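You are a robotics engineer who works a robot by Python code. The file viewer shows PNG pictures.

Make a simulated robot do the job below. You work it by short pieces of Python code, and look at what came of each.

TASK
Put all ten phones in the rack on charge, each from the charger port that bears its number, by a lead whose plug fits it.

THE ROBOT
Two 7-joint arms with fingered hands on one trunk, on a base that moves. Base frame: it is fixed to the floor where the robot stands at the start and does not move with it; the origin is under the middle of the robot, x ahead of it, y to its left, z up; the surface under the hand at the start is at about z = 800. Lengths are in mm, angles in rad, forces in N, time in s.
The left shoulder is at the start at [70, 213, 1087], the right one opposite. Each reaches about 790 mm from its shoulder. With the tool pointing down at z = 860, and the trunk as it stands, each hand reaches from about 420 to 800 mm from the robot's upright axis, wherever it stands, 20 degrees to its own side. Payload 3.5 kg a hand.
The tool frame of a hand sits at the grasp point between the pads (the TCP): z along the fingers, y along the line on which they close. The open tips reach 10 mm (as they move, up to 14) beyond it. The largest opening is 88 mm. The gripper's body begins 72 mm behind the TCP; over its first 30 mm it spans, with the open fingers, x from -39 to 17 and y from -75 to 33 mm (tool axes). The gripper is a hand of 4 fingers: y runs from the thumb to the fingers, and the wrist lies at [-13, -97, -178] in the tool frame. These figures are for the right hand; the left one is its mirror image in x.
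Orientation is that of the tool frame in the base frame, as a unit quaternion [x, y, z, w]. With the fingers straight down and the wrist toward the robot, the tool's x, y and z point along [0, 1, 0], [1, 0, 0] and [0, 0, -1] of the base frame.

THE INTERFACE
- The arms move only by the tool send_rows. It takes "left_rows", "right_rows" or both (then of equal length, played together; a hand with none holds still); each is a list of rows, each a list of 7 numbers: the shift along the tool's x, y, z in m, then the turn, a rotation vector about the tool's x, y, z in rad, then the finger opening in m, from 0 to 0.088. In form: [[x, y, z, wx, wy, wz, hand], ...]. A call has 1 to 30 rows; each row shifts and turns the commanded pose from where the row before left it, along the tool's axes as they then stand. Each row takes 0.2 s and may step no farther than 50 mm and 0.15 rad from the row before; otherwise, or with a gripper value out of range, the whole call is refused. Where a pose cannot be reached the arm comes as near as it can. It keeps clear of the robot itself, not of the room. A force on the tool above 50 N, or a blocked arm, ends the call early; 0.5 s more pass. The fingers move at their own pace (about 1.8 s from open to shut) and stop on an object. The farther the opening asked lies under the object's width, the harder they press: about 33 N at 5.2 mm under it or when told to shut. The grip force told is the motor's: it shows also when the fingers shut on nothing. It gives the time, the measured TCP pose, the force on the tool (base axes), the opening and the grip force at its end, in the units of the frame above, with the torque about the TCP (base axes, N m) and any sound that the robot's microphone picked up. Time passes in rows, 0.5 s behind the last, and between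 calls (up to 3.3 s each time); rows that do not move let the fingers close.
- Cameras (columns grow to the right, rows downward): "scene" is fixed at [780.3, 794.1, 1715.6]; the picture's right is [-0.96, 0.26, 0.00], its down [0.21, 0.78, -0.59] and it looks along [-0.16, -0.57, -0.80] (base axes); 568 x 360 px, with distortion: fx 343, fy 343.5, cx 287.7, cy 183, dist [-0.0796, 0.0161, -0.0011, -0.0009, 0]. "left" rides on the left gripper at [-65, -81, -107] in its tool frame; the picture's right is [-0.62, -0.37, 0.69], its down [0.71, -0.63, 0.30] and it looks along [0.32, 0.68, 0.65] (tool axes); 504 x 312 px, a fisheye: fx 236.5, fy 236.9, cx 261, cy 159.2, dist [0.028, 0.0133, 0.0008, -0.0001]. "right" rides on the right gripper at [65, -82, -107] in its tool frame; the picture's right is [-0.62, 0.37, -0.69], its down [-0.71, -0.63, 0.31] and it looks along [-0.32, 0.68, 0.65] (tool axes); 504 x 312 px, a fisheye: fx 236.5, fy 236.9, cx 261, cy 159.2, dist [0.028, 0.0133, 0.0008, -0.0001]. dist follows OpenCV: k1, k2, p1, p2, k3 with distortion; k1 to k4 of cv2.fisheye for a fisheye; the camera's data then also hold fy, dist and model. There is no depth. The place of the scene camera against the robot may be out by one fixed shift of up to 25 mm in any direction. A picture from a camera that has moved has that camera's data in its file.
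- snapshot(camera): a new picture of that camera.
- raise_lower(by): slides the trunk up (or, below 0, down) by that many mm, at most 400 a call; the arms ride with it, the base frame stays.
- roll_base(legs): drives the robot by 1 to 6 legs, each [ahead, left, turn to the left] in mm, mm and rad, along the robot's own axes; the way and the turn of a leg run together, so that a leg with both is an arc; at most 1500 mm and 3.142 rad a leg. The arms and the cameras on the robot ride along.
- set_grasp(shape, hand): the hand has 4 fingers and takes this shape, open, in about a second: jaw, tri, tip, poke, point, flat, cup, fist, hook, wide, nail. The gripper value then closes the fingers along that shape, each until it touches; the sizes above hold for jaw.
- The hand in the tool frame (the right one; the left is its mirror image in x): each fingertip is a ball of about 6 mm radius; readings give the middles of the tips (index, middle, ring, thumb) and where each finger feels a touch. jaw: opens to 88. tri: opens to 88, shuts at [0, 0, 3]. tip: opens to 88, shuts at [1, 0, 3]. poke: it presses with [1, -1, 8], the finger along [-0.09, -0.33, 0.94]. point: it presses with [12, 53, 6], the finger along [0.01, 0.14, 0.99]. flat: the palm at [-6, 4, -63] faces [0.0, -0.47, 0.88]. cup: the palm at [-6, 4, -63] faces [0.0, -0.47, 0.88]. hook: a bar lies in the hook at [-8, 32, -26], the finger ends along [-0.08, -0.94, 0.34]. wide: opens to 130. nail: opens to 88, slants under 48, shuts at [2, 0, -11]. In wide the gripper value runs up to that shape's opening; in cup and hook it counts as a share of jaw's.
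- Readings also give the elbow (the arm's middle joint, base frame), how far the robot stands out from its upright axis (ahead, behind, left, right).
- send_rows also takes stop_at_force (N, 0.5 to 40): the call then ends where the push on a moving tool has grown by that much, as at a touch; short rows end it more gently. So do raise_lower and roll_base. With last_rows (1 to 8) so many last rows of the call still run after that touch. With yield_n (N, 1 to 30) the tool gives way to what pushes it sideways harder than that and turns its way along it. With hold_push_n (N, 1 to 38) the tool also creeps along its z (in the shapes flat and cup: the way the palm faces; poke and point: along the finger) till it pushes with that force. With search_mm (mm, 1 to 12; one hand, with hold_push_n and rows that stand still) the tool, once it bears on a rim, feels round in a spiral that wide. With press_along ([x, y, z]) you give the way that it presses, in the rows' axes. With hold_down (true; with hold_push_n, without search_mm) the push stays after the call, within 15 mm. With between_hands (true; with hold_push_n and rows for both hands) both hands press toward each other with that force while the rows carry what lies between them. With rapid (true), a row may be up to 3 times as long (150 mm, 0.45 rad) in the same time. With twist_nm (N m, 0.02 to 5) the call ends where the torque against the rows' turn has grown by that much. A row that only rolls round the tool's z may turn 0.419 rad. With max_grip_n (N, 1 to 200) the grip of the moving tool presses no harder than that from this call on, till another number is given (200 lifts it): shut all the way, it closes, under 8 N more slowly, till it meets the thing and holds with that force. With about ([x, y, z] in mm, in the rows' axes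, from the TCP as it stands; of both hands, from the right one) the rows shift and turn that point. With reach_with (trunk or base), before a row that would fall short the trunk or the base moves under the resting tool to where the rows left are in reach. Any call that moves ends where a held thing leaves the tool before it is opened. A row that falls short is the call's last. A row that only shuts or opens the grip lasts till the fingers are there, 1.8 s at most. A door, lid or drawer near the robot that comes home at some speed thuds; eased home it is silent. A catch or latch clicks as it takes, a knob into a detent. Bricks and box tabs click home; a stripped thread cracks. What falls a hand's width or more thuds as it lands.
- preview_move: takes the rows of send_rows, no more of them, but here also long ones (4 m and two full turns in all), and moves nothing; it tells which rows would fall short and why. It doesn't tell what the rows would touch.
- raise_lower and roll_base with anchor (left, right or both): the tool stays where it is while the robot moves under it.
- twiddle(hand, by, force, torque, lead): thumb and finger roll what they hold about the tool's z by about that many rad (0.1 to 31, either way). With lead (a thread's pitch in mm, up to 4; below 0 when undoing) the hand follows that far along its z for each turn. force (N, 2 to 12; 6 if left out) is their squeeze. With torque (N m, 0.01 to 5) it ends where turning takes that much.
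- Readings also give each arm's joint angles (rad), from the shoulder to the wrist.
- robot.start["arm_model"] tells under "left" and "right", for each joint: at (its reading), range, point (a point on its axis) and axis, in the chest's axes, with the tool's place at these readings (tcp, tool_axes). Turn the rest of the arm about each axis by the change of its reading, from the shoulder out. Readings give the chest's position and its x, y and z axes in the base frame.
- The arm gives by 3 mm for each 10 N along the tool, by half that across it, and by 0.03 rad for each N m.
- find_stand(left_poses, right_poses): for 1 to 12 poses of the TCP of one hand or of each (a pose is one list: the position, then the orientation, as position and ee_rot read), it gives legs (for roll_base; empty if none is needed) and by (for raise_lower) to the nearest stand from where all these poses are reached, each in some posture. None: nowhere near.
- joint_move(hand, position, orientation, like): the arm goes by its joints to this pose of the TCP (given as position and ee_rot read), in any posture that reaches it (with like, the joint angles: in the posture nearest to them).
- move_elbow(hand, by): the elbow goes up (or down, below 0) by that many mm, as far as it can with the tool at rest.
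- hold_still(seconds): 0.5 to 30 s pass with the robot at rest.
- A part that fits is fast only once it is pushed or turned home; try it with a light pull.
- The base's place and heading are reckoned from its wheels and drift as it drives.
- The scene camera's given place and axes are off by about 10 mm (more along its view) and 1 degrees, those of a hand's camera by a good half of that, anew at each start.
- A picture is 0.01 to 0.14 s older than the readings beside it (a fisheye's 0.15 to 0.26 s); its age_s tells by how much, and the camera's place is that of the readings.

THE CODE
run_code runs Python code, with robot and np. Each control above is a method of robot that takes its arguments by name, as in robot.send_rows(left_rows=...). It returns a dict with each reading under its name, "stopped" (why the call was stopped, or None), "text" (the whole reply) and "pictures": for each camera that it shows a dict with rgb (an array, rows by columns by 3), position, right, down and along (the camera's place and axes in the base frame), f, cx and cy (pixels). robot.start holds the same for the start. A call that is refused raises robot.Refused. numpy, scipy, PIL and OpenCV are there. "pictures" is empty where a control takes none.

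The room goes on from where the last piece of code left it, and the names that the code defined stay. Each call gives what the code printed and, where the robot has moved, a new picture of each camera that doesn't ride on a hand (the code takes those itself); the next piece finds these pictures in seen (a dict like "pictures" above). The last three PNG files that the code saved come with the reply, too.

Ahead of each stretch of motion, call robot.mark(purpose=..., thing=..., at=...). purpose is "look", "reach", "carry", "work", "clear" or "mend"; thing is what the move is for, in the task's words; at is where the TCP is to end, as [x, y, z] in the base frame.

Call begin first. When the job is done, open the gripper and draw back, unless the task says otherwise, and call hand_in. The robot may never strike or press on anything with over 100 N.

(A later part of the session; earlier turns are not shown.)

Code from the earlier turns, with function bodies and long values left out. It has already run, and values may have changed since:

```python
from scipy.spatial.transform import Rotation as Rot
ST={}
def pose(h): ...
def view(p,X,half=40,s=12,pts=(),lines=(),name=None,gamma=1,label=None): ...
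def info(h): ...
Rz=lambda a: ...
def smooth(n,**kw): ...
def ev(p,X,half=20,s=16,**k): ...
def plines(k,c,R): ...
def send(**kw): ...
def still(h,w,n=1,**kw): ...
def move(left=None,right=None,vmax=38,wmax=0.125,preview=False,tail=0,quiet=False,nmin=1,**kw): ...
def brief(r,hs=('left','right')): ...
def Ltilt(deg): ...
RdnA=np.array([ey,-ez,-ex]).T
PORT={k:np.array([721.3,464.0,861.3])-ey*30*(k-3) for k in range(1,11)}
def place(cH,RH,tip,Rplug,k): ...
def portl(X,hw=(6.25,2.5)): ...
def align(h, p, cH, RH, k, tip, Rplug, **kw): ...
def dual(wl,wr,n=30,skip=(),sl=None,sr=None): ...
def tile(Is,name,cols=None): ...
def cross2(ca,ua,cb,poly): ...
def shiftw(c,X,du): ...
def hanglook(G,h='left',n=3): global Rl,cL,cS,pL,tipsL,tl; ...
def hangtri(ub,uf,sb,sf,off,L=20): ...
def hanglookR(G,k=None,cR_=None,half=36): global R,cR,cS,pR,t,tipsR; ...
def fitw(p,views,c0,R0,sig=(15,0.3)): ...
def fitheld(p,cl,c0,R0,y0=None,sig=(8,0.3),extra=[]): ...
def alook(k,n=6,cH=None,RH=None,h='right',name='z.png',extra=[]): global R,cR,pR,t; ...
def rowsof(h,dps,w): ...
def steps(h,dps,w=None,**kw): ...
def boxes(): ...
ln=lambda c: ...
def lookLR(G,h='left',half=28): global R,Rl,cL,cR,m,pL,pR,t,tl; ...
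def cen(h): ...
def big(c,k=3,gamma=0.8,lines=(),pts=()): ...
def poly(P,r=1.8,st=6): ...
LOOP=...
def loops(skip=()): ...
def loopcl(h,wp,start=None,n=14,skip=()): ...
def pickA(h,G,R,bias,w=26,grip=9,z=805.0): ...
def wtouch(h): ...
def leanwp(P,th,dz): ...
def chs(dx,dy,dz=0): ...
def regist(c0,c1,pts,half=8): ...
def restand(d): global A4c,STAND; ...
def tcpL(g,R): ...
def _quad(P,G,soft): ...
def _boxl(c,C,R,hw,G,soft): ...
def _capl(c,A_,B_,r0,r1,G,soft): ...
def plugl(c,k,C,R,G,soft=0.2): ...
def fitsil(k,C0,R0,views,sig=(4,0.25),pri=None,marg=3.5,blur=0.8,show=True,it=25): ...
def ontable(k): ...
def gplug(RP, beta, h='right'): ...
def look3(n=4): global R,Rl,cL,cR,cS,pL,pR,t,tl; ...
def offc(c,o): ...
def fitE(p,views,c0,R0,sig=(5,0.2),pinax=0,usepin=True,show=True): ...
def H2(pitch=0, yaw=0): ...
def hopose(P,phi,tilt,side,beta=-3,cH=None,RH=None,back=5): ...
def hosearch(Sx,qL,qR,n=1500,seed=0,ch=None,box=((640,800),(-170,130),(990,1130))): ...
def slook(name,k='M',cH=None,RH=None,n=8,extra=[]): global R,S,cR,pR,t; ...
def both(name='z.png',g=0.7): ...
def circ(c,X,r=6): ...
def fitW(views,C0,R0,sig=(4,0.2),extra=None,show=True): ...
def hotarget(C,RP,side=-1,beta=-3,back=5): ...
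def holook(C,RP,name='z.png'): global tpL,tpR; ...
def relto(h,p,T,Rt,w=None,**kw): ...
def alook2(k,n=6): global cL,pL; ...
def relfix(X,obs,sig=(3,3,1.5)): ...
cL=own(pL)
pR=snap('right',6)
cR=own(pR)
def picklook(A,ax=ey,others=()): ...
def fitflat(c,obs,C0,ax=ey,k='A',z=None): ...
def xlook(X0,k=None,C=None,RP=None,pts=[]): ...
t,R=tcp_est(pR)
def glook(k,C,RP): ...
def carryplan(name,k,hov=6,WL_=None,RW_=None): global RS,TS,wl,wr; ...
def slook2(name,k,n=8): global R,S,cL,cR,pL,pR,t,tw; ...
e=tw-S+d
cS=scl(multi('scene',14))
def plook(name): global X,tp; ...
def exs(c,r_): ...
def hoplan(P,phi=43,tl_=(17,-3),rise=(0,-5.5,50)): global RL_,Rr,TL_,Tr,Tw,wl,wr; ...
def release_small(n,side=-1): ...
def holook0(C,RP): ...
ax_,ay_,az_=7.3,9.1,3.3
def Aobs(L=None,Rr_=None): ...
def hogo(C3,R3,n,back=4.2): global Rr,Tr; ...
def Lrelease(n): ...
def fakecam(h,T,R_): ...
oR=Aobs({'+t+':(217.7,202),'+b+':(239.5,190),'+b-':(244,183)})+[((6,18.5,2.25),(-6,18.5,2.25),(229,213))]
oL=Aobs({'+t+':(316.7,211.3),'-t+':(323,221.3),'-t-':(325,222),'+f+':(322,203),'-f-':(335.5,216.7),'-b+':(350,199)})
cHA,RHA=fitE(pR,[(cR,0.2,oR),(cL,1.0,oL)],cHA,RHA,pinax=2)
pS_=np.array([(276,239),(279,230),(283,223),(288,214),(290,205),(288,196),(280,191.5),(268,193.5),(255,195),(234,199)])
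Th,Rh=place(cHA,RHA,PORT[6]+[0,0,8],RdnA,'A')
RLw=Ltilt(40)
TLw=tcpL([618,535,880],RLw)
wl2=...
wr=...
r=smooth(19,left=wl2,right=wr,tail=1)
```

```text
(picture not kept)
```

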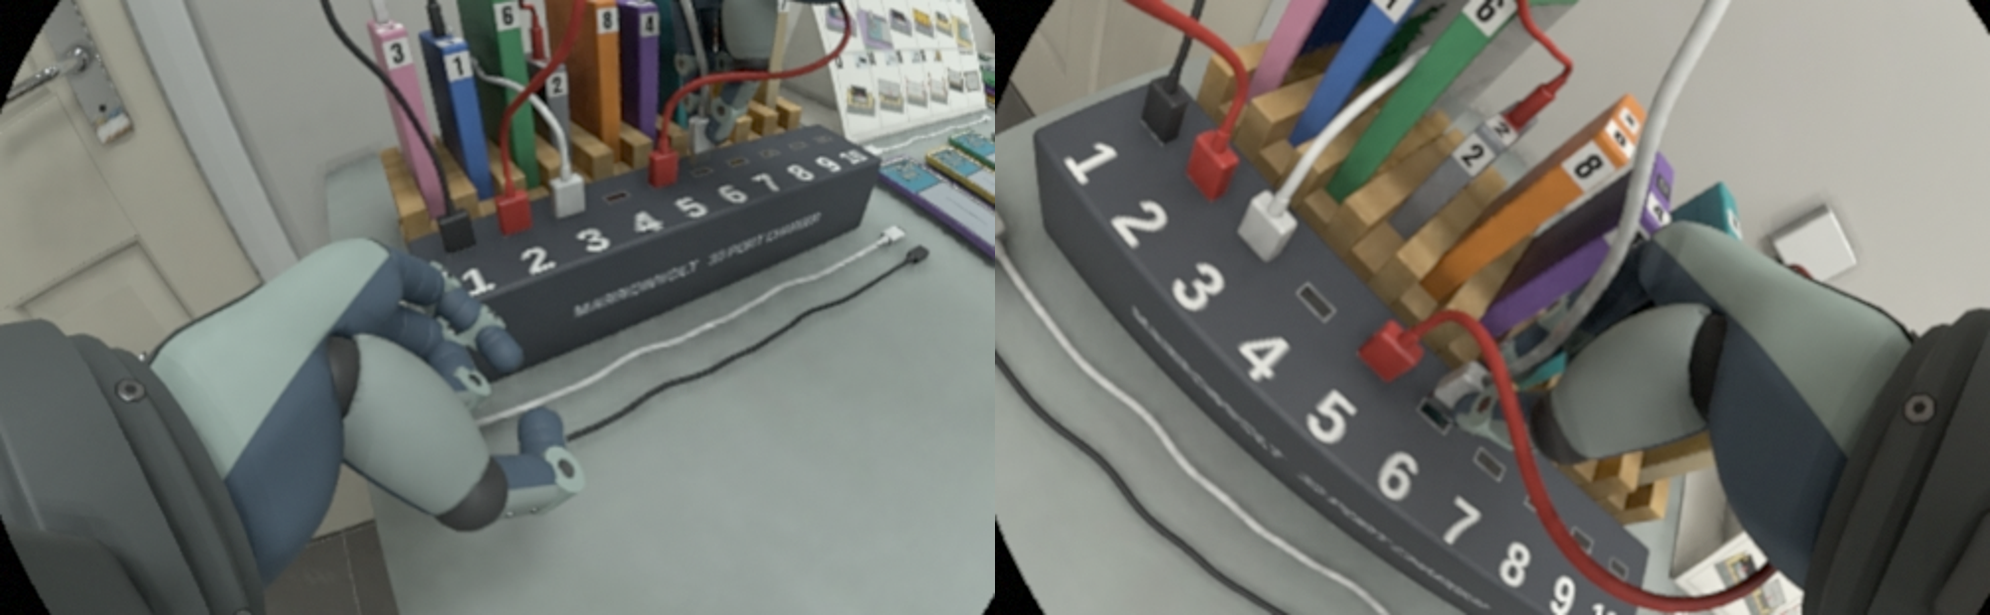

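```python
def afix(k,dR,dL,h=2.5,sz=1.5):
    global e
    d=relfix(PORT[k]+[0,0,3],[(cR,dR,0.4),(cL,dL,0.4)],sig=(3,3,sz));e=t+R@(cHA+RHA[:,1]*18.5)-PORT[k]+d;print('e',e.round(1));return e
e=afix(6,(-0.45,-0.1),(-0.1,0.7))
robot.mark(purpose='work',thing='large plug into charger port 6',at=(Th-[0,0,17]).round().tolist())
dv=-e+[0,0,2.5];r=steps('right',[dv*[.55,.55,.4],dv*[.45,.45,.6],dv*0,dv*0],0);alook2(6)
```

```text
fix [ 0.2  0.  -0.8] sd [0.6 0.5 0.7] res [-0.1  0.3 -0.3 -0.5]
e [-1.1  3.4  8.2]
t 790.4 stopped=None
 right p=[720.8, 369.9, 890.2] F=[-0.3, -0.01, 0.01] w=0.1 g=10.2 q=[ 2.12  0.24  0.44  1.69  0.34  0.26 -0.14]
   touch [[1.2, 2.9, 3.7], None, None, [0.6, -5.1, 3.0]]
  tips [[0.9, 6.4, 4.5], [0.3, -8.7, 3.1]] mid [719.9 370.9 886.4] touch [[1.2, 2.9, 3.7], None, None, [0.6, -5.1, 3.0]]
tip-port [ 0.  -1.3  2.9] rot [-0.2  0.1 -0.4]
at 790 s; pictures: scene, z.png
```

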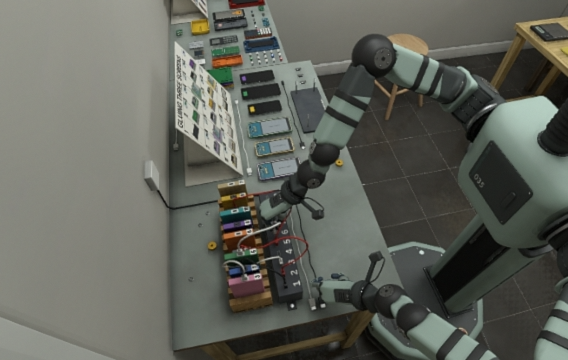

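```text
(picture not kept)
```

```python
e=afix(6,(-0.1,-0.5),(-0.8,0.3))
r=steps('right',[[-e[0]*.8,-e[1]*.8,-1]]+[[0,0,-2]]*4,0,stop_at_force=4,max_grip_n=12);print(r.get('heard'));alook2(6)
```

```text
fix [ 0.9  0.  -0.8] sd [0.6 0.5 0.7] res [-0.1 -0.3  0.6 -0.1]
e [ 0.9 -1.3  2.2]
t 791.9 stopped=stopped in row 5 (right hand): the force on the tool changed by as much as was asked; the commanded pose now lies on the row's line, as far along as the tool got
 right p=[719.9, 370.0, 888.1] F=[1.3, -0.2, 0.2] w=0.1 g=11.9 q=[ 2.11  0.24  0.44  1.69  0.34  0.26 -0.14]
   touch [[1.6, 1.4, 3.9], None, None, [-2.1, -6.6, 3.1]]
  tips [[1.4, 2.6, 3.6], [-2.9, -10.5, 3.1]] mid [716.1 369.6 884.5] touch [[1.6, 1.4, 3.9], None, None, [-2.1, -6.6, 3.1]]
None
tip-port [-0.2 -1.1  1.2] rot [-0.2  0.1 -0.4]
at 792 s; pictures: scene, z.png
```

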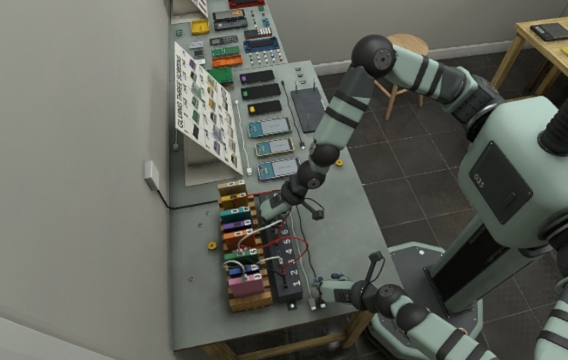

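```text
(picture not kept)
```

```python
robot.mark(purpose='mend',thing='large plug at charger port 6',at=[720,370,891])
r=steps('right',[[0,0,1.5],[0,0,1.5],[0,0,0],[0,0,0]],0,max_grip_n=7);print(r.get('heard'));alook2(6)
```

```text
t 792.8 stopped=None
 right p=[718.9, 369.7, 889.3] F=[0.16, 0.27, 0.38] w=0.1 g=7.0 q=[ 2.12  0.24  0.44  1.7   0.34  0.26 -0.14]
   touch [[-0.8, 2.0, 4.7], None, None, [-2.3, -5.6, 3.2]]
  tips [[1.0, 3.5, 3.3], [-3.6, -9.9, 2.7]] mid [715.9 368.7 886. ] touch [[-0.8, 2.0, 4.7], None, None, [-2.3, -5.6, 3.2]]
None
tip-port [-0.7 -1.2  2.4] rot [-0.2  0.1 -0.4]
at 793 s; pictures: scene, z.png
```

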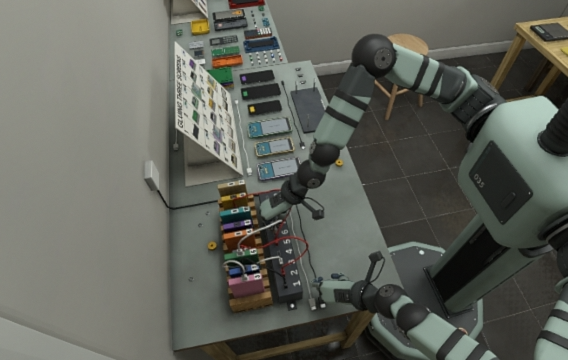

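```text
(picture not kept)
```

```python
oR=Aobs({'+b-':(238.5,189.2),'+b+':(237,200.5),'+f+':(222.7,207.5),'+f-':(223.7,196.7)})+[((ax_,ay_,az_),(-ax_,ay_,az_),(234,210))]
oL=Aobs({'+f+':(358.5,82),'+f-':(353,79.3),'-f+':(364,75.5),'+b-':(355,65.5),'+b+':(360,68.5)})
oL=[(a,(b[0]-0.6,b[1]+0.2)) for a,b in oL]
oR=[(e_[0],(e_[1][0]+1.0,e_[1][1])) if len(e_)==2 else (e_[0],e_[1],(e_[2][0]+1.0,e_[2][1])) for e_ in oR]
C6,R6=fitW([(cR,0.3,oR),(cL,0.4,oL)],t+R@cHA,Rz(0.4)@R@RHA,sig=(5,0.3))
print('tip-port',C6+R6[:,1]*18.5-PORT[6],'rot',np.degrees(Rot.from_matrix(R6@RdnA.T).as_rotvec()))
tp=[t+R@np.array(ST['right_fingertips'][i]) for i in(0,3)];print([(R6.T@(x-C6)).round(1) for x in tp])
tile([ev(cR,(236,200),26,18,lines=plines('A',C6,R6)+[portl(PORT[6])]),ev(cL,C6,20,23,lines=plines('A',C6,R6)+[portl(PORT[6])]),big(cR,2),big(cL,2)],'z.png',2)
```

```text
res [-0.4  0.6 -0.1 -0.6  0.  -0.8  0.3  0.7  0.  -0.  -0.5  0.3  0.2 -0.4  0.6  0.   0.3  0.4 -0.7] offs [ 0.   0.1 -0.2  0.1] 
 d(local) [ 0.3 -0.7  2.6] rot(local) [-4.2 -2.6  5.2]
tip-port [-1.34 -2.86  3.22] rot [-4.73 -4.92 25.17]
[array([-3.4, -2.8, -6.6]), array([-2.2, -3.3,  7.5])]
at 793 s; pictures: z.png
```

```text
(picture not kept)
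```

```python
cHA=R.T@(C6-t);RHA=R.T@R6
Rt_=Rot.from_rotvec(np.radians([-1,-1,0])).as_matrix()@RdnA
r=align('right',pR,cHA,RHA,'A',PORT[6]+[0,0,4],Rt_,nmin=7,tail=2);info('right');alook2(6)
```

```text
t 794.8 stopped=None
 right p=[721.9, 371.1, 891.5] F=[-0.12, 0.0, -0.25] w=0.1 g=6.4 q=[2.08 0.14 0.55 1.6  0.69 0.15 0.35]
   touch [[0.8, 1.7, 4.5], None, None, [-3.2, -5.5, 3.1]]
  err right [-0.2  0.9 -0.1] [0.1 0.2 0.2]
  tips [[0.6, 4.4, 4.1], [-3.6, -9.9, 2.7]] mid [718.9 371.5 888. ] touch [[0.8, 1.7, 4.5], None, None, [-3.2, -5.5, 3.1]]
tip-port [-0.2  0.9  5.5] rot [-0.9 -0.7  0.2]
at 795 s; pictures: scene, z.png
```

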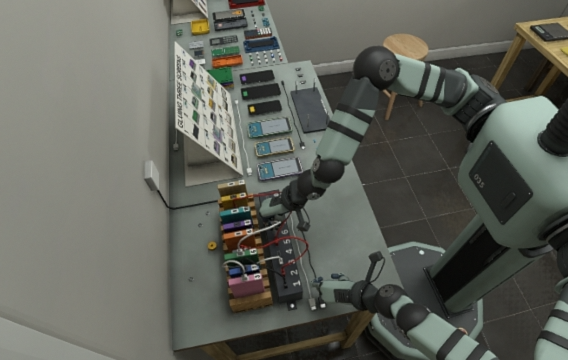

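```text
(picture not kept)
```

```python
e=afix(6,(0.5,-0.4),(-0.2,0.6))
robot.mark(purpose='work',thing='large plug into charger port 6',at=[721,371,877])
dv=-e+[0,0,1.3];r=steps('right',[dv*[.6,.6,.4],dv*[.4,.4,.6],dv*0,dv*0],0,max_grip_n=7);alook2(6)
```

```text
fix [ 0.8 -0.9 -1.1] sd [0.4 0.5 0.7] res [-0.3 -0.1  0.5 -0.5]
e [0.6 0.1 4.4]
t 795.6 stopped=None
 right p=[721.2, 370.9, 888.1] F=[-0.15, 0.47, -0.47] w=0.1 g=6.8 q=[2.07 0.14 0.55 1.6  0.69 0.16 0.35]
   touch [[-0.5, 2.5, 3.8], None, None, [-3.7, -6.2, 2.9]]
  tips [[0.6, 4.4, 4.1], [-3.7, -8.5, 3.0]] mid [718.8 370.9 884.4] touch [[-0.5, 2.5, 3.8], None, None, [-3.7, -6.2, 2.9]]
tip-port [-0.8  0.1  2.3] rot [-1.  -0.7  0.2]
at 796 s; pictures: scene, z.png
```

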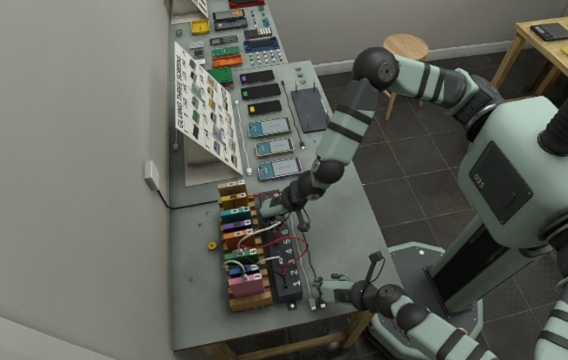

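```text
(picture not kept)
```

```python
e=afix(6,(1.2,-0.8),(-0.2,0.4))
r=steps('right',[[-e[0]*.8,-e[1]*.8,-0.7]]+[[0,0,-1.4]]*4+[[0,0,0]],0,max_grip_n=7.5);print(r.get('heard'));alook2(6)
```

```text
fix [ 1.3 -1.4 -1.2] sd [0.4 0.5 0.7] res [-0.4 -0.1  0.7 -0.6]
e [ 0.5 -1.3  1.2]
t 796.9 stopped=None
 right p=[719.9, 371.9, 884.7] F=[0.2, 0.3, 5.8] w=0.1 g=7.1 q=[2.06 0.14 0.55 1.59 0.68 0.17 0.36]
   touch [[-0.3, 2.0, 4.2], None, None, [-3.1, -5.2, 3.2]]
  tips [[1.8, 4.0, 3.9], [-3.7, -8.5, 3.0]] mid [717.6 372.5 881.2] touch [[-0.3, 2.0, 4.2], None, None, [-3.1, -5.2, 3.2]]
None
tip-port [-2.1  1.2 -1.3] rot [-1.1 -0.8  0.2]
at 797 s; pictures: scene, z.png
```

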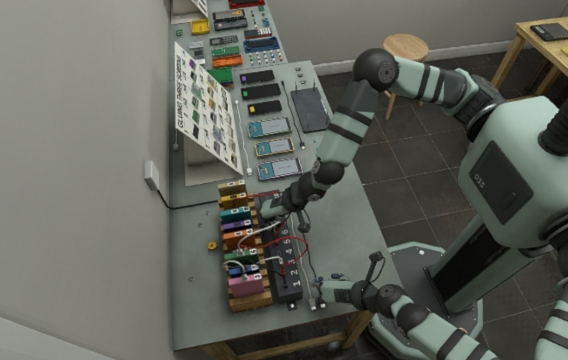

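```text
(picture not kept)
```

```python
r=steps('right',[[0,-0.4,-1.7]]*3+[[0,0,0]],0,max_grip_n=10);print(r.get('heard'));alook2(6)
```

```text
t 797.9 stopped=None
 right p=[720.9, 370.4, 883.4] F=[-0.2, -1.5, 9.3] w=0.1 g=9.3 q=[2.05 0.14 0.54 1.59 0.68 0.18 0.35]
   touch [[-0.7, 0.0, 2.9], None, None, [-2.6, -6.8, 2.9]]
  tips [[2.2, 3.0, 2.5], [-5.4, -10.0, 2.4]] mid [717.2 370.9 880.8] touch [[-0.7, 0.0, 2.9], None, None, [-2.6, -6.8, 2.9]]
None
tip-port [-0.9 -0.2 -2.6] rot [-1.  -1.   0.2]
at 798 s; pictures: scene, z.png
```

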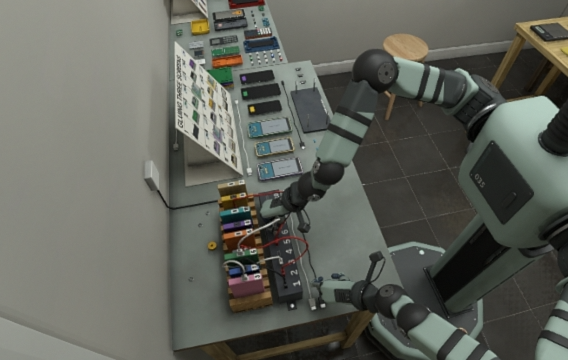

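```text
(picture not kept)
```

```python
Cp=PORT[6]+[0,0,14.8];Tr,Rr=hotarget(Cp,RdnA,side=-1,beta=-4,back=5.5);print(Tr,Rr)
robot.mark(purpose='mend',thing='large plug in charger port 6',at=Tr.round().tolist())
r=send(right_rows=rowsof('right',[[0,0,2.5]],19))
r=move(right=(Tr+[0.3,-0.3,0.8],Rr,19),nmin=6,tail=1);print(r.get('heard'))
look3(6);holook(Cp,RdnA)
```

```text
[719.17 373.05 884.06] [[ 0.04  1.    0.  ]
 [ 1.   -0.04  0.07]
 [ 0.07  0.   -1.  ]]
t 800.7 stopped=None
 right p=[717.7, 373.0, 884.1] F=[-0.3, -0.1, 0.0] w=19.9 g=0.0 q=[ 2.11  0.2   0.44  1.65  0.39  0.18 -0.1 ]
  err right [-1.8  0.2 -0.8] [ 0.1 -0.  -0.1]
None
R pinch in plug [-0.  -5.5  2. ]
at 801 s; pictures: scene, z.png
```

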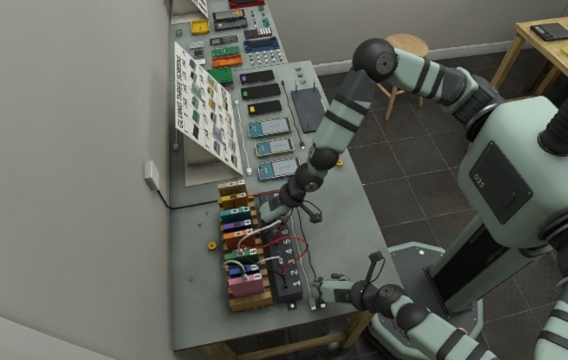

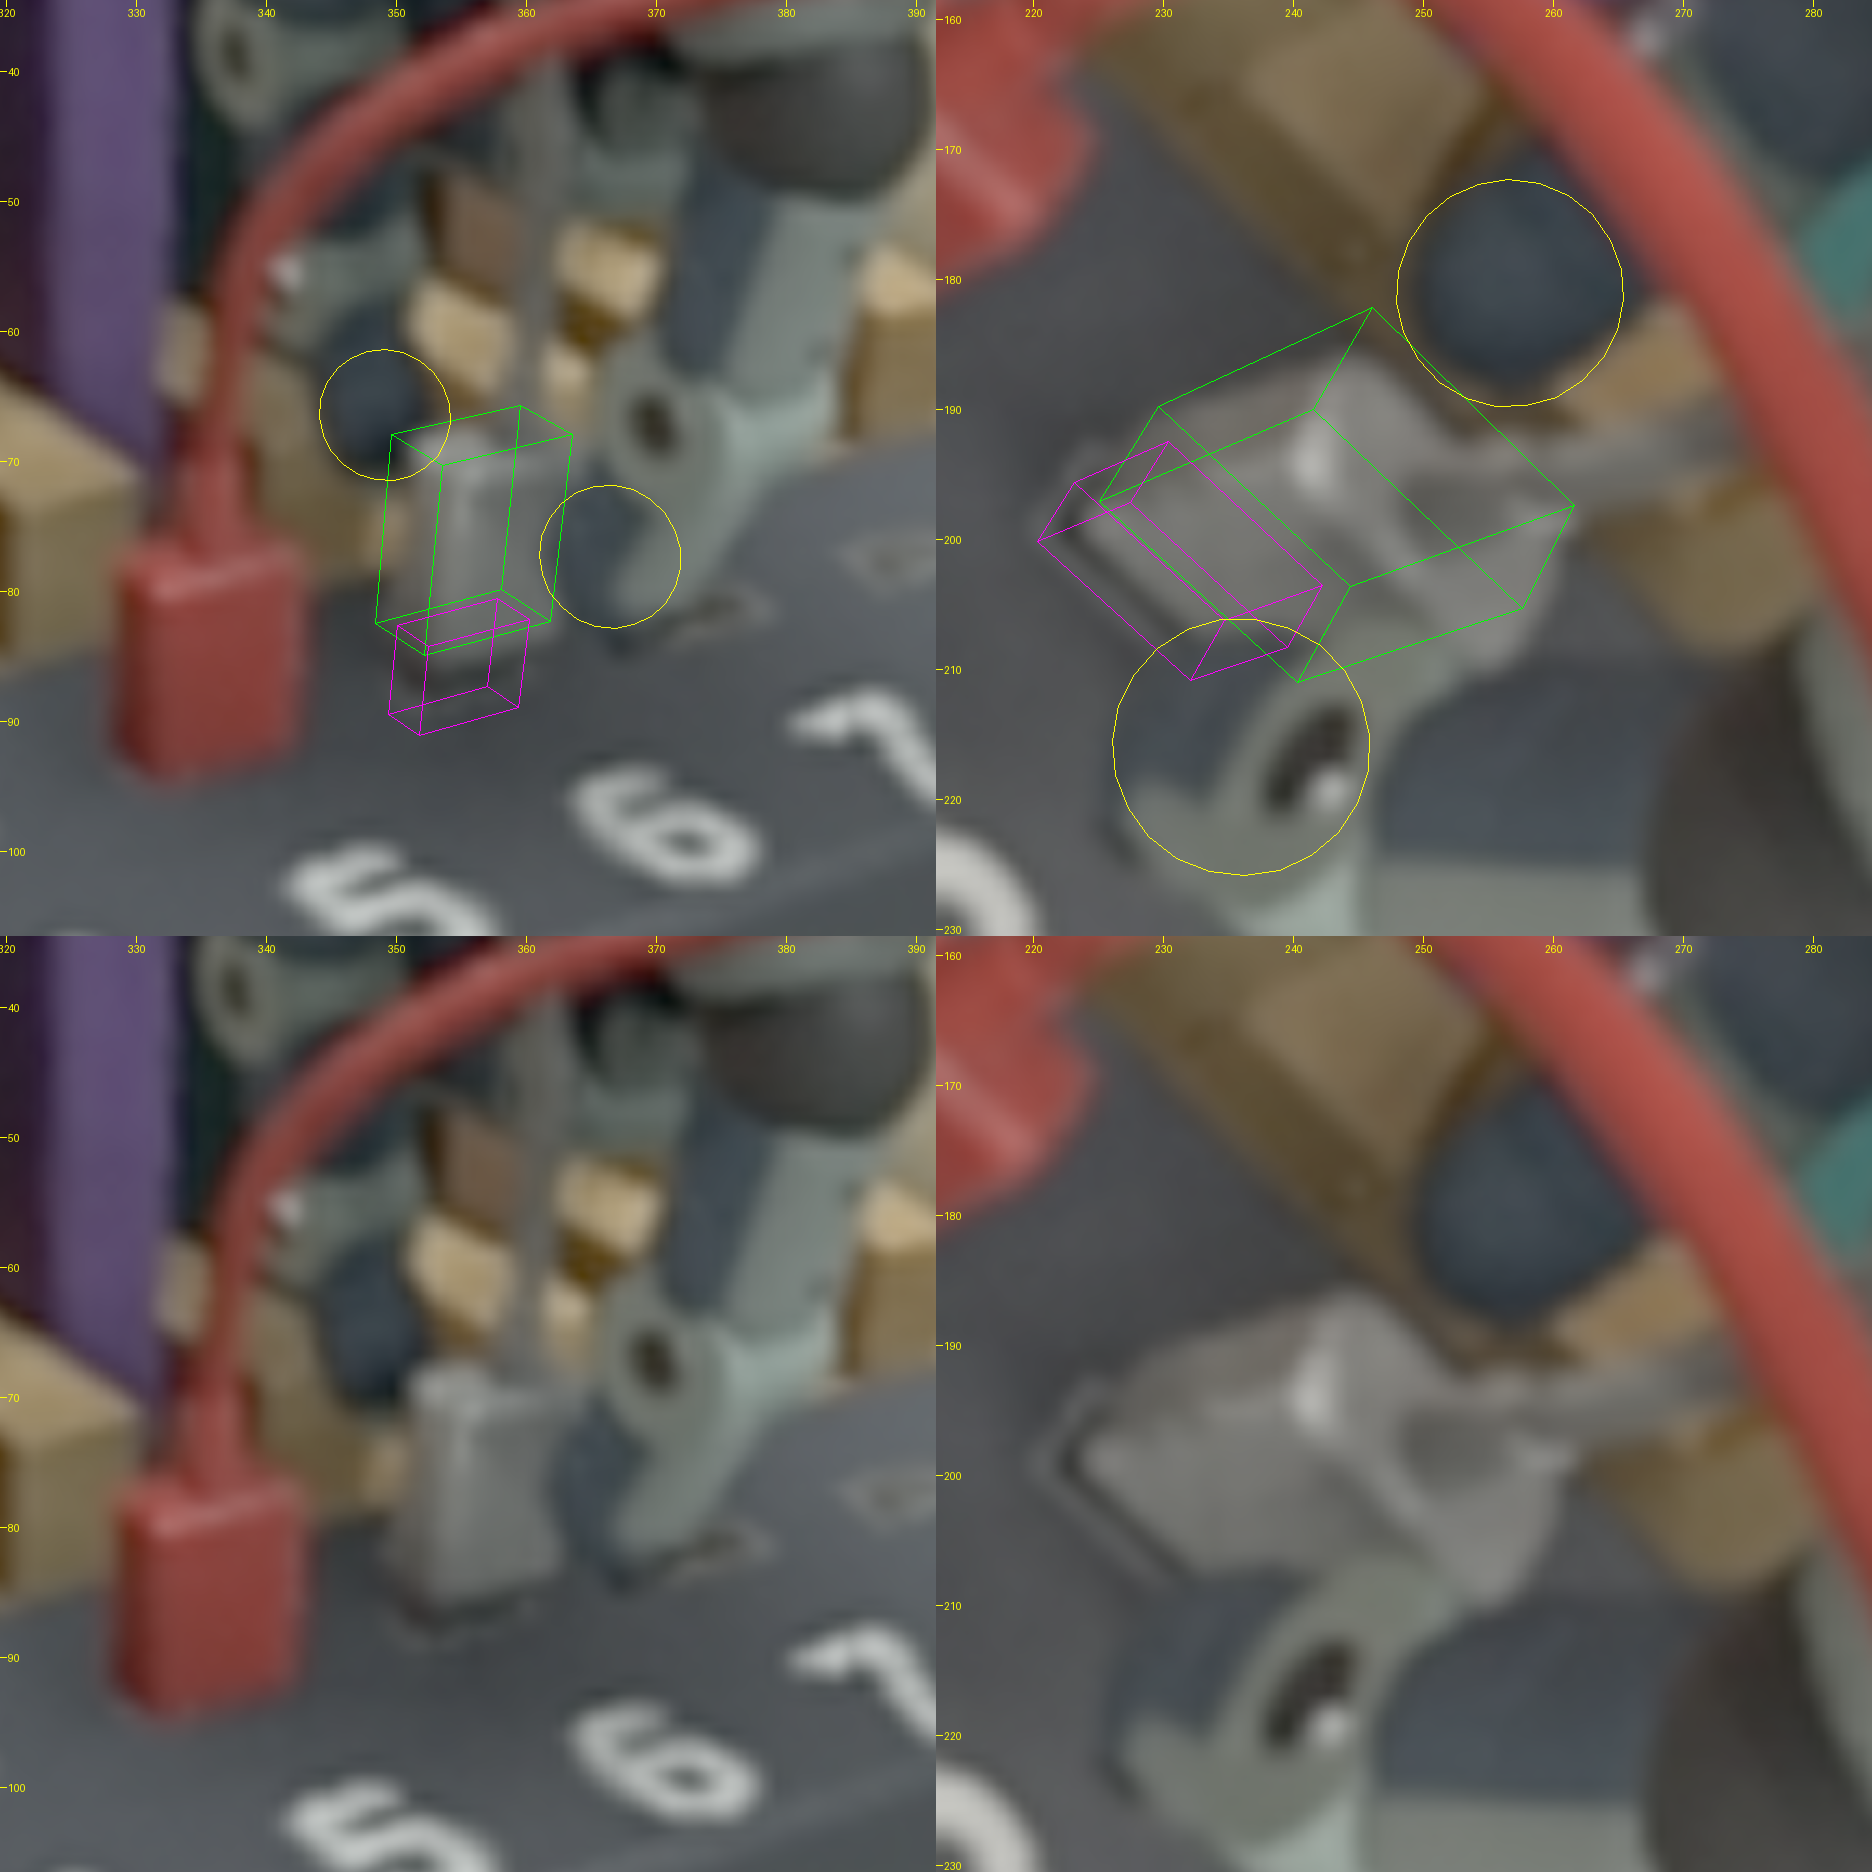

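```python
import inspect
print(pose('right'),pose('left'))
```

```text
(array([717.7, 373. , 884.1]), array([[ 0.04,  1.  ,  0.  ],
       [ 1.  , -0.04,  0.07],
       [ 0.07, -0.  , -1.  ]])) (array([618.3, 529.6, 868.1]), array([[ 0.03,  1.  , -0.02],
       [ 0.76, -0.04, -0.64],
       [-0.64,  0.  , -0.76]]))
at 801 s; pictures: none, as the robot has not moved
```

```python
robot.mark(purpose='work',thing='lead plug into charger port 6',at=[718,373,879])
r=still('right',0,1,max_grip_n=10);brief(r,['right']);info('right')
look3()
Cp=PORT[6]+[0,0,18.5-4]
holook(Cp,RdnA)
```

```text
t 802.4 stopped=None
 right p=[717.7, 372.0, 884.9] F=[0.42, -0.63, 0.14] w=5.0 g=10.4 q=[ 2.11  0.2   0.44  1.65  0.39  0.18 -0.09]
   touch [[8.0, 2.0, 4.0], None, None, [2.9, -5.3, 2.6]]
  tips [[7.9, 4.9, 3.7], [2.8, -9.2, 2.3]] mid [715.8 377.6 882.3] touch [[8.0, 2.0, 4.0], None, None, [2.9, -5.3, 2.6]]
R pinch in plug [ 3.8 -6.6  3. ]
at 802 s; pictures: scene, z.png
```

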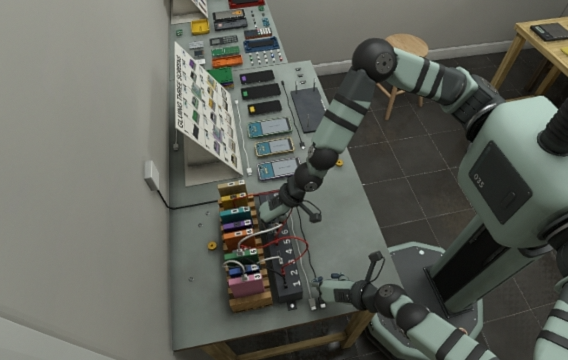

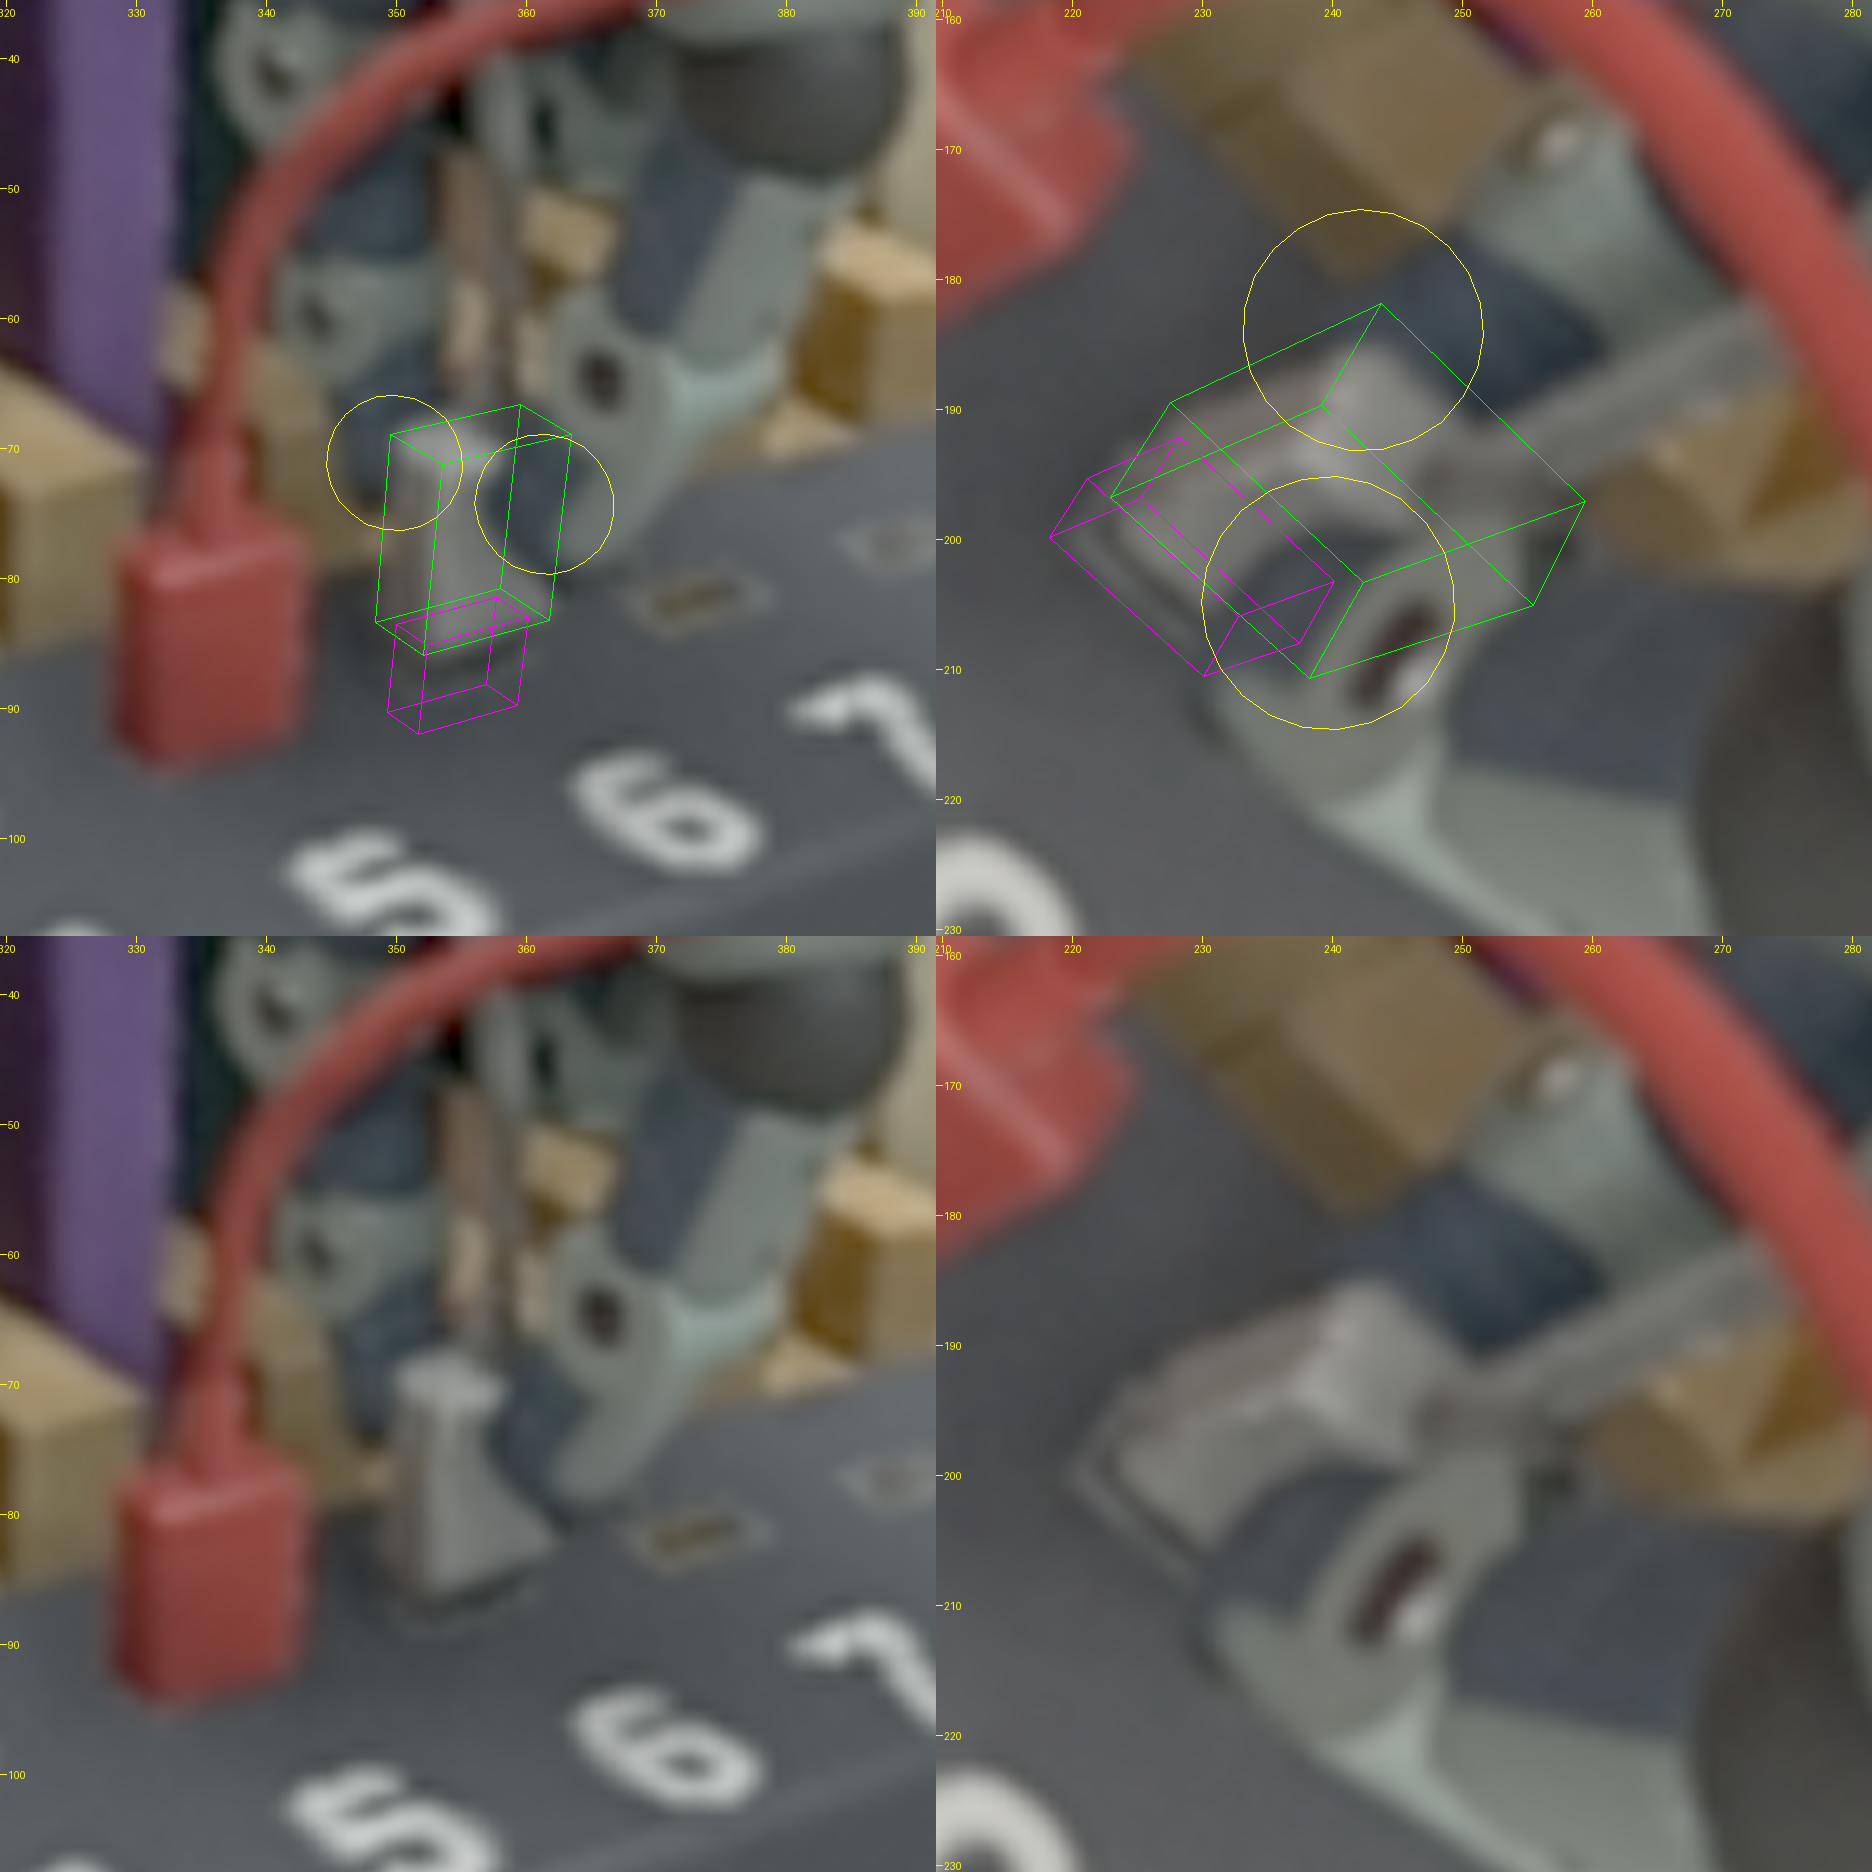

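```python
r=steps('right',[[0,0,-2]]*4+[[0,0,0]],0,max_grip_n=12);print(r.get('heard'))
look3();holook(Cp-[0,0,3],RdnA)
```

```text
t 803.5 stopped=None
 right p=[719.7, 375.3, 880.9] F=[-0.6, 0.0, 10.3] w=5.2 g=11.6 q=[ 2.09  0.19  0.44  1.63  0.38  0.18 -0.1 ]
   touch [[1.7, 1.8, 2.5], None, None, [0.4, -6.3, 1.5]]
  tips [[1.5, 4.8, 3.1], [0.3, -9.4, 0.9]] mid [717.5 376.4 879. ] touch [[1.7, 1.8, 2.5], None, None, [0.4, -6.3, 1.5]]
None
R pinch in plug [ 2.8 -7.1  2.1]
at 804 s; pictures: scene, z.png
```

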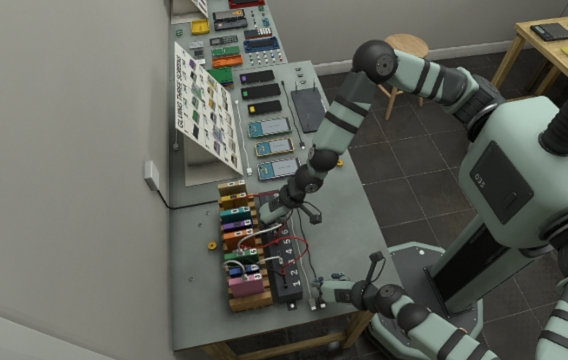

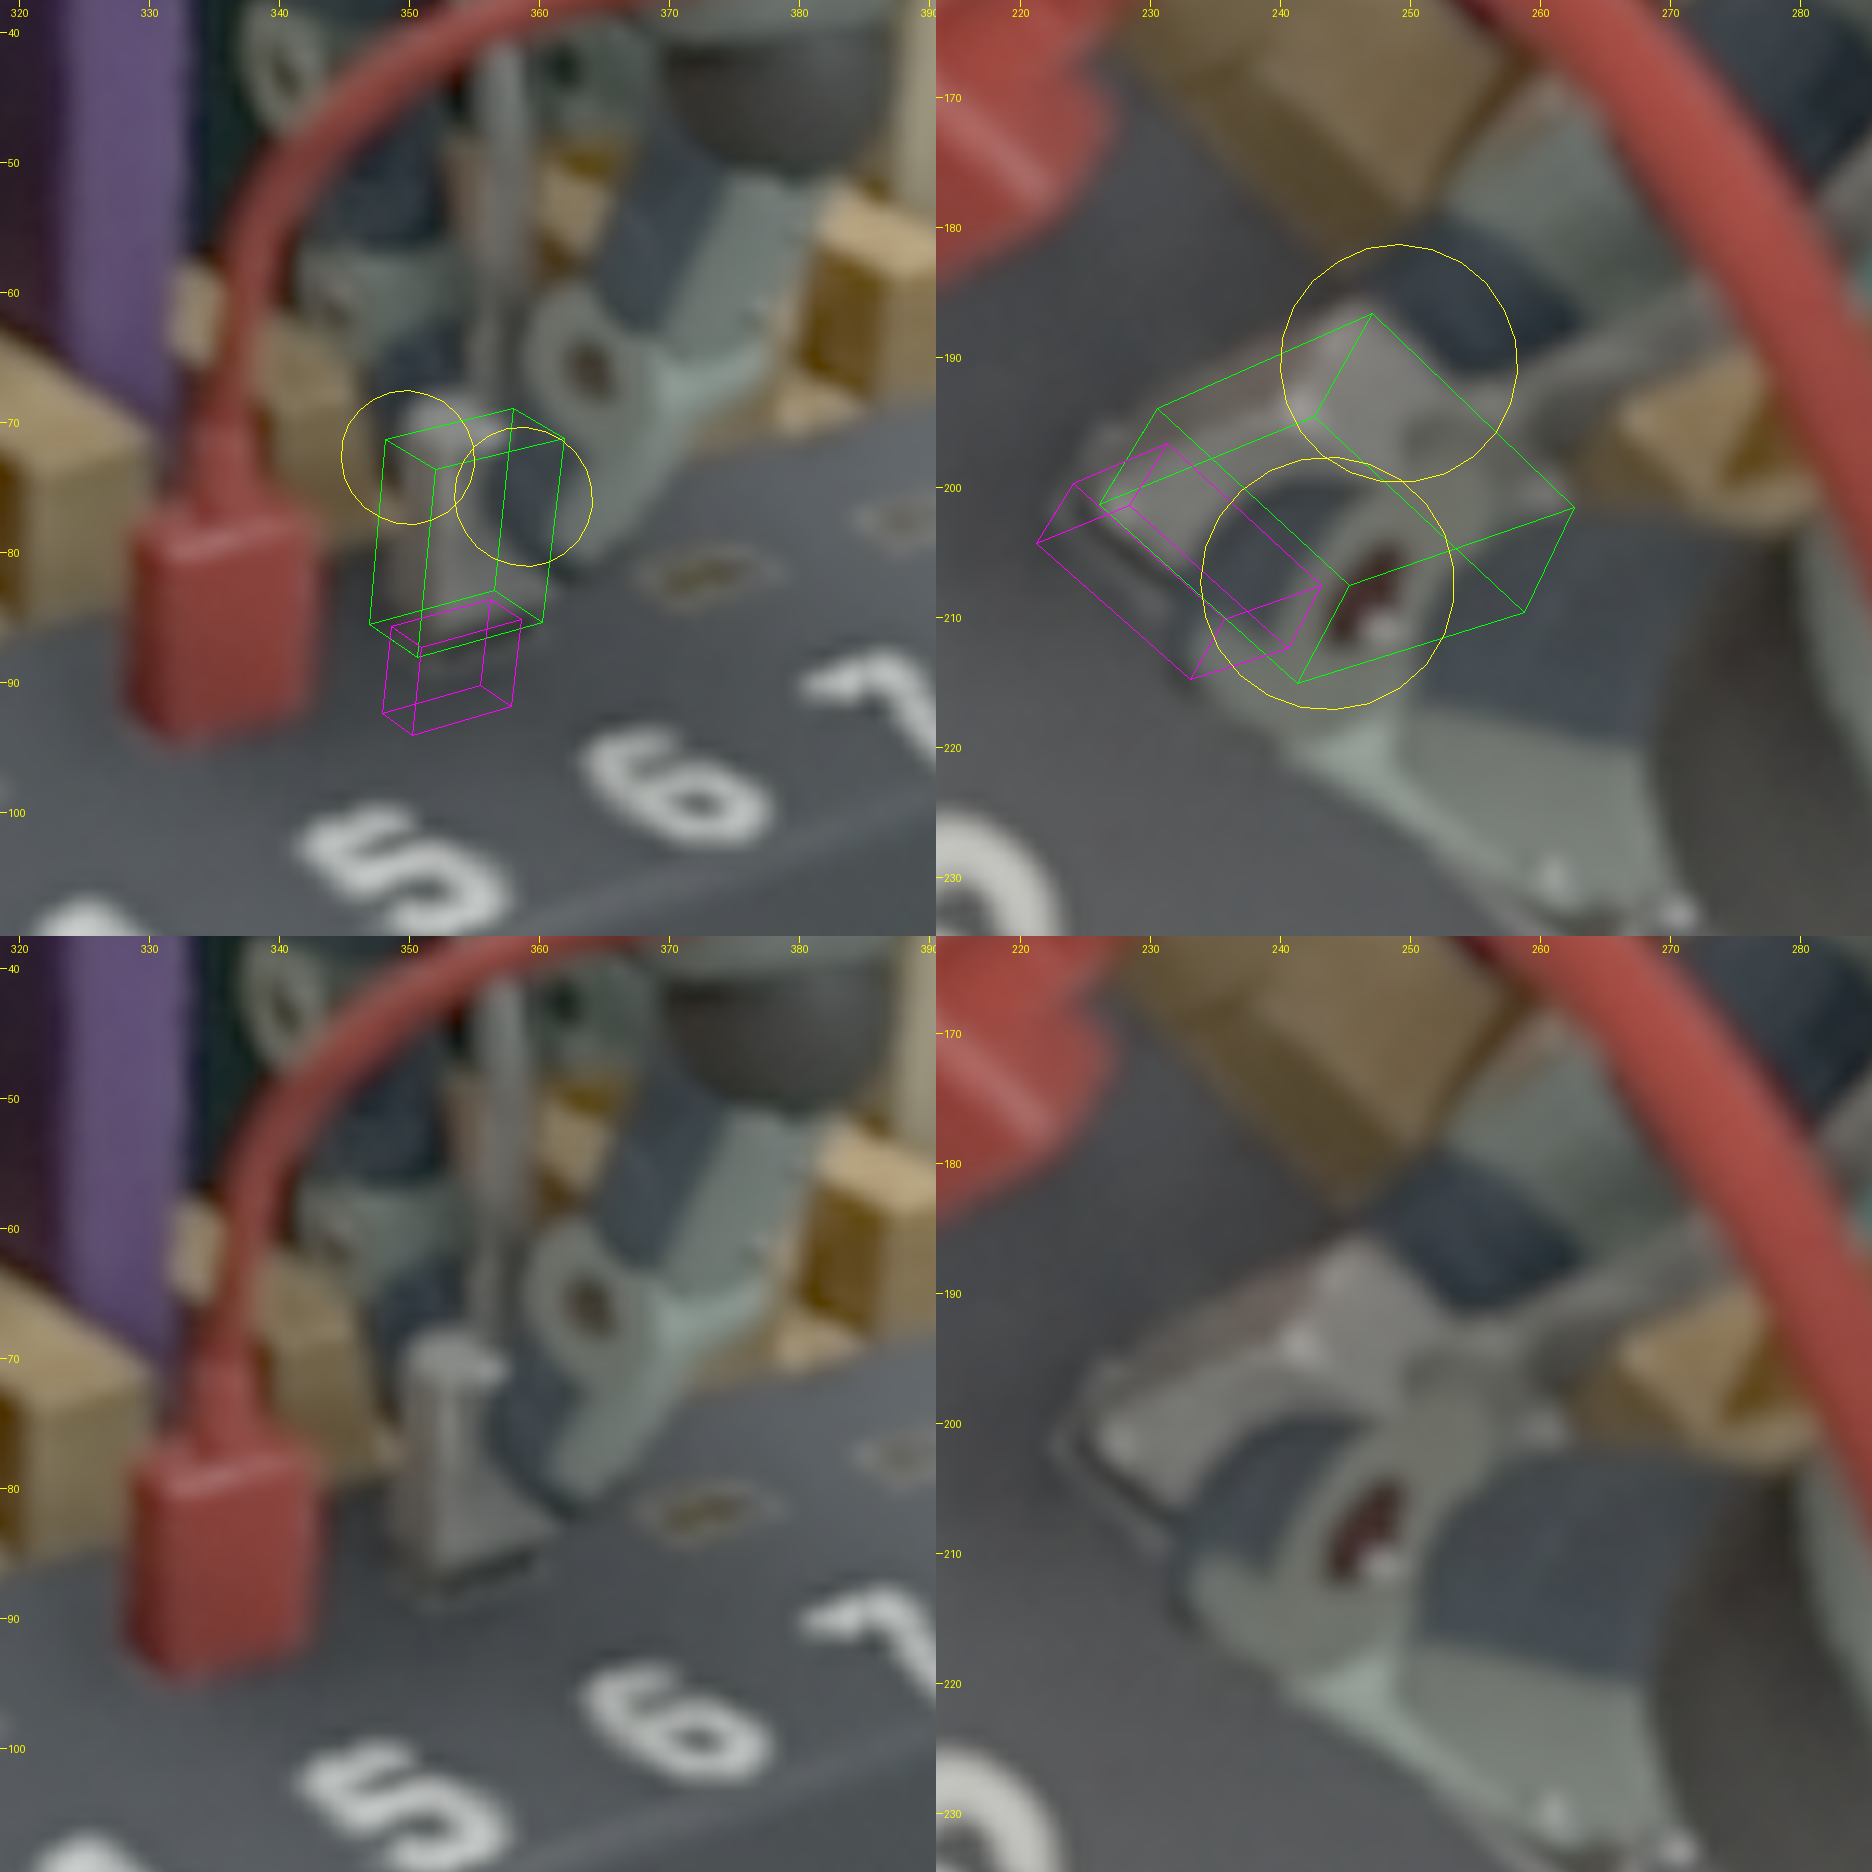

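```python
r=steps('right',[[0,0,-2]]*2+[[0,0,0]],0,max_grip_n=13);print(r.get('heard'))
look3();holook(Cp-[0,0,3],RdnA)
```

```text
t 804.4 stopped=None
 right p=[720.4, 375.3, 878.0] F=[0.2, 0.7, 10.2] w=3.6 g=12.8 q=[ 2.08  0.19  0.44  1.63  0.38  0.19 -0.1 ]
   touch [[1.5, 1.7, 2.8], None, None, [-0.1, -5.6, 1.3]]
 heard: snap
  tips [[1.5, 4.8, 3.1], [-1.0, -9.7, 2.3]] mid [718.  375.9 875.3] touch [[1.5, 1.7, 2.8], None, None, [-0.1, -5.6, 1.3]]
snap
R pinch in plug [ 2.  -2.5  0.8]
at 804 s; pictures: scene, z.png
```

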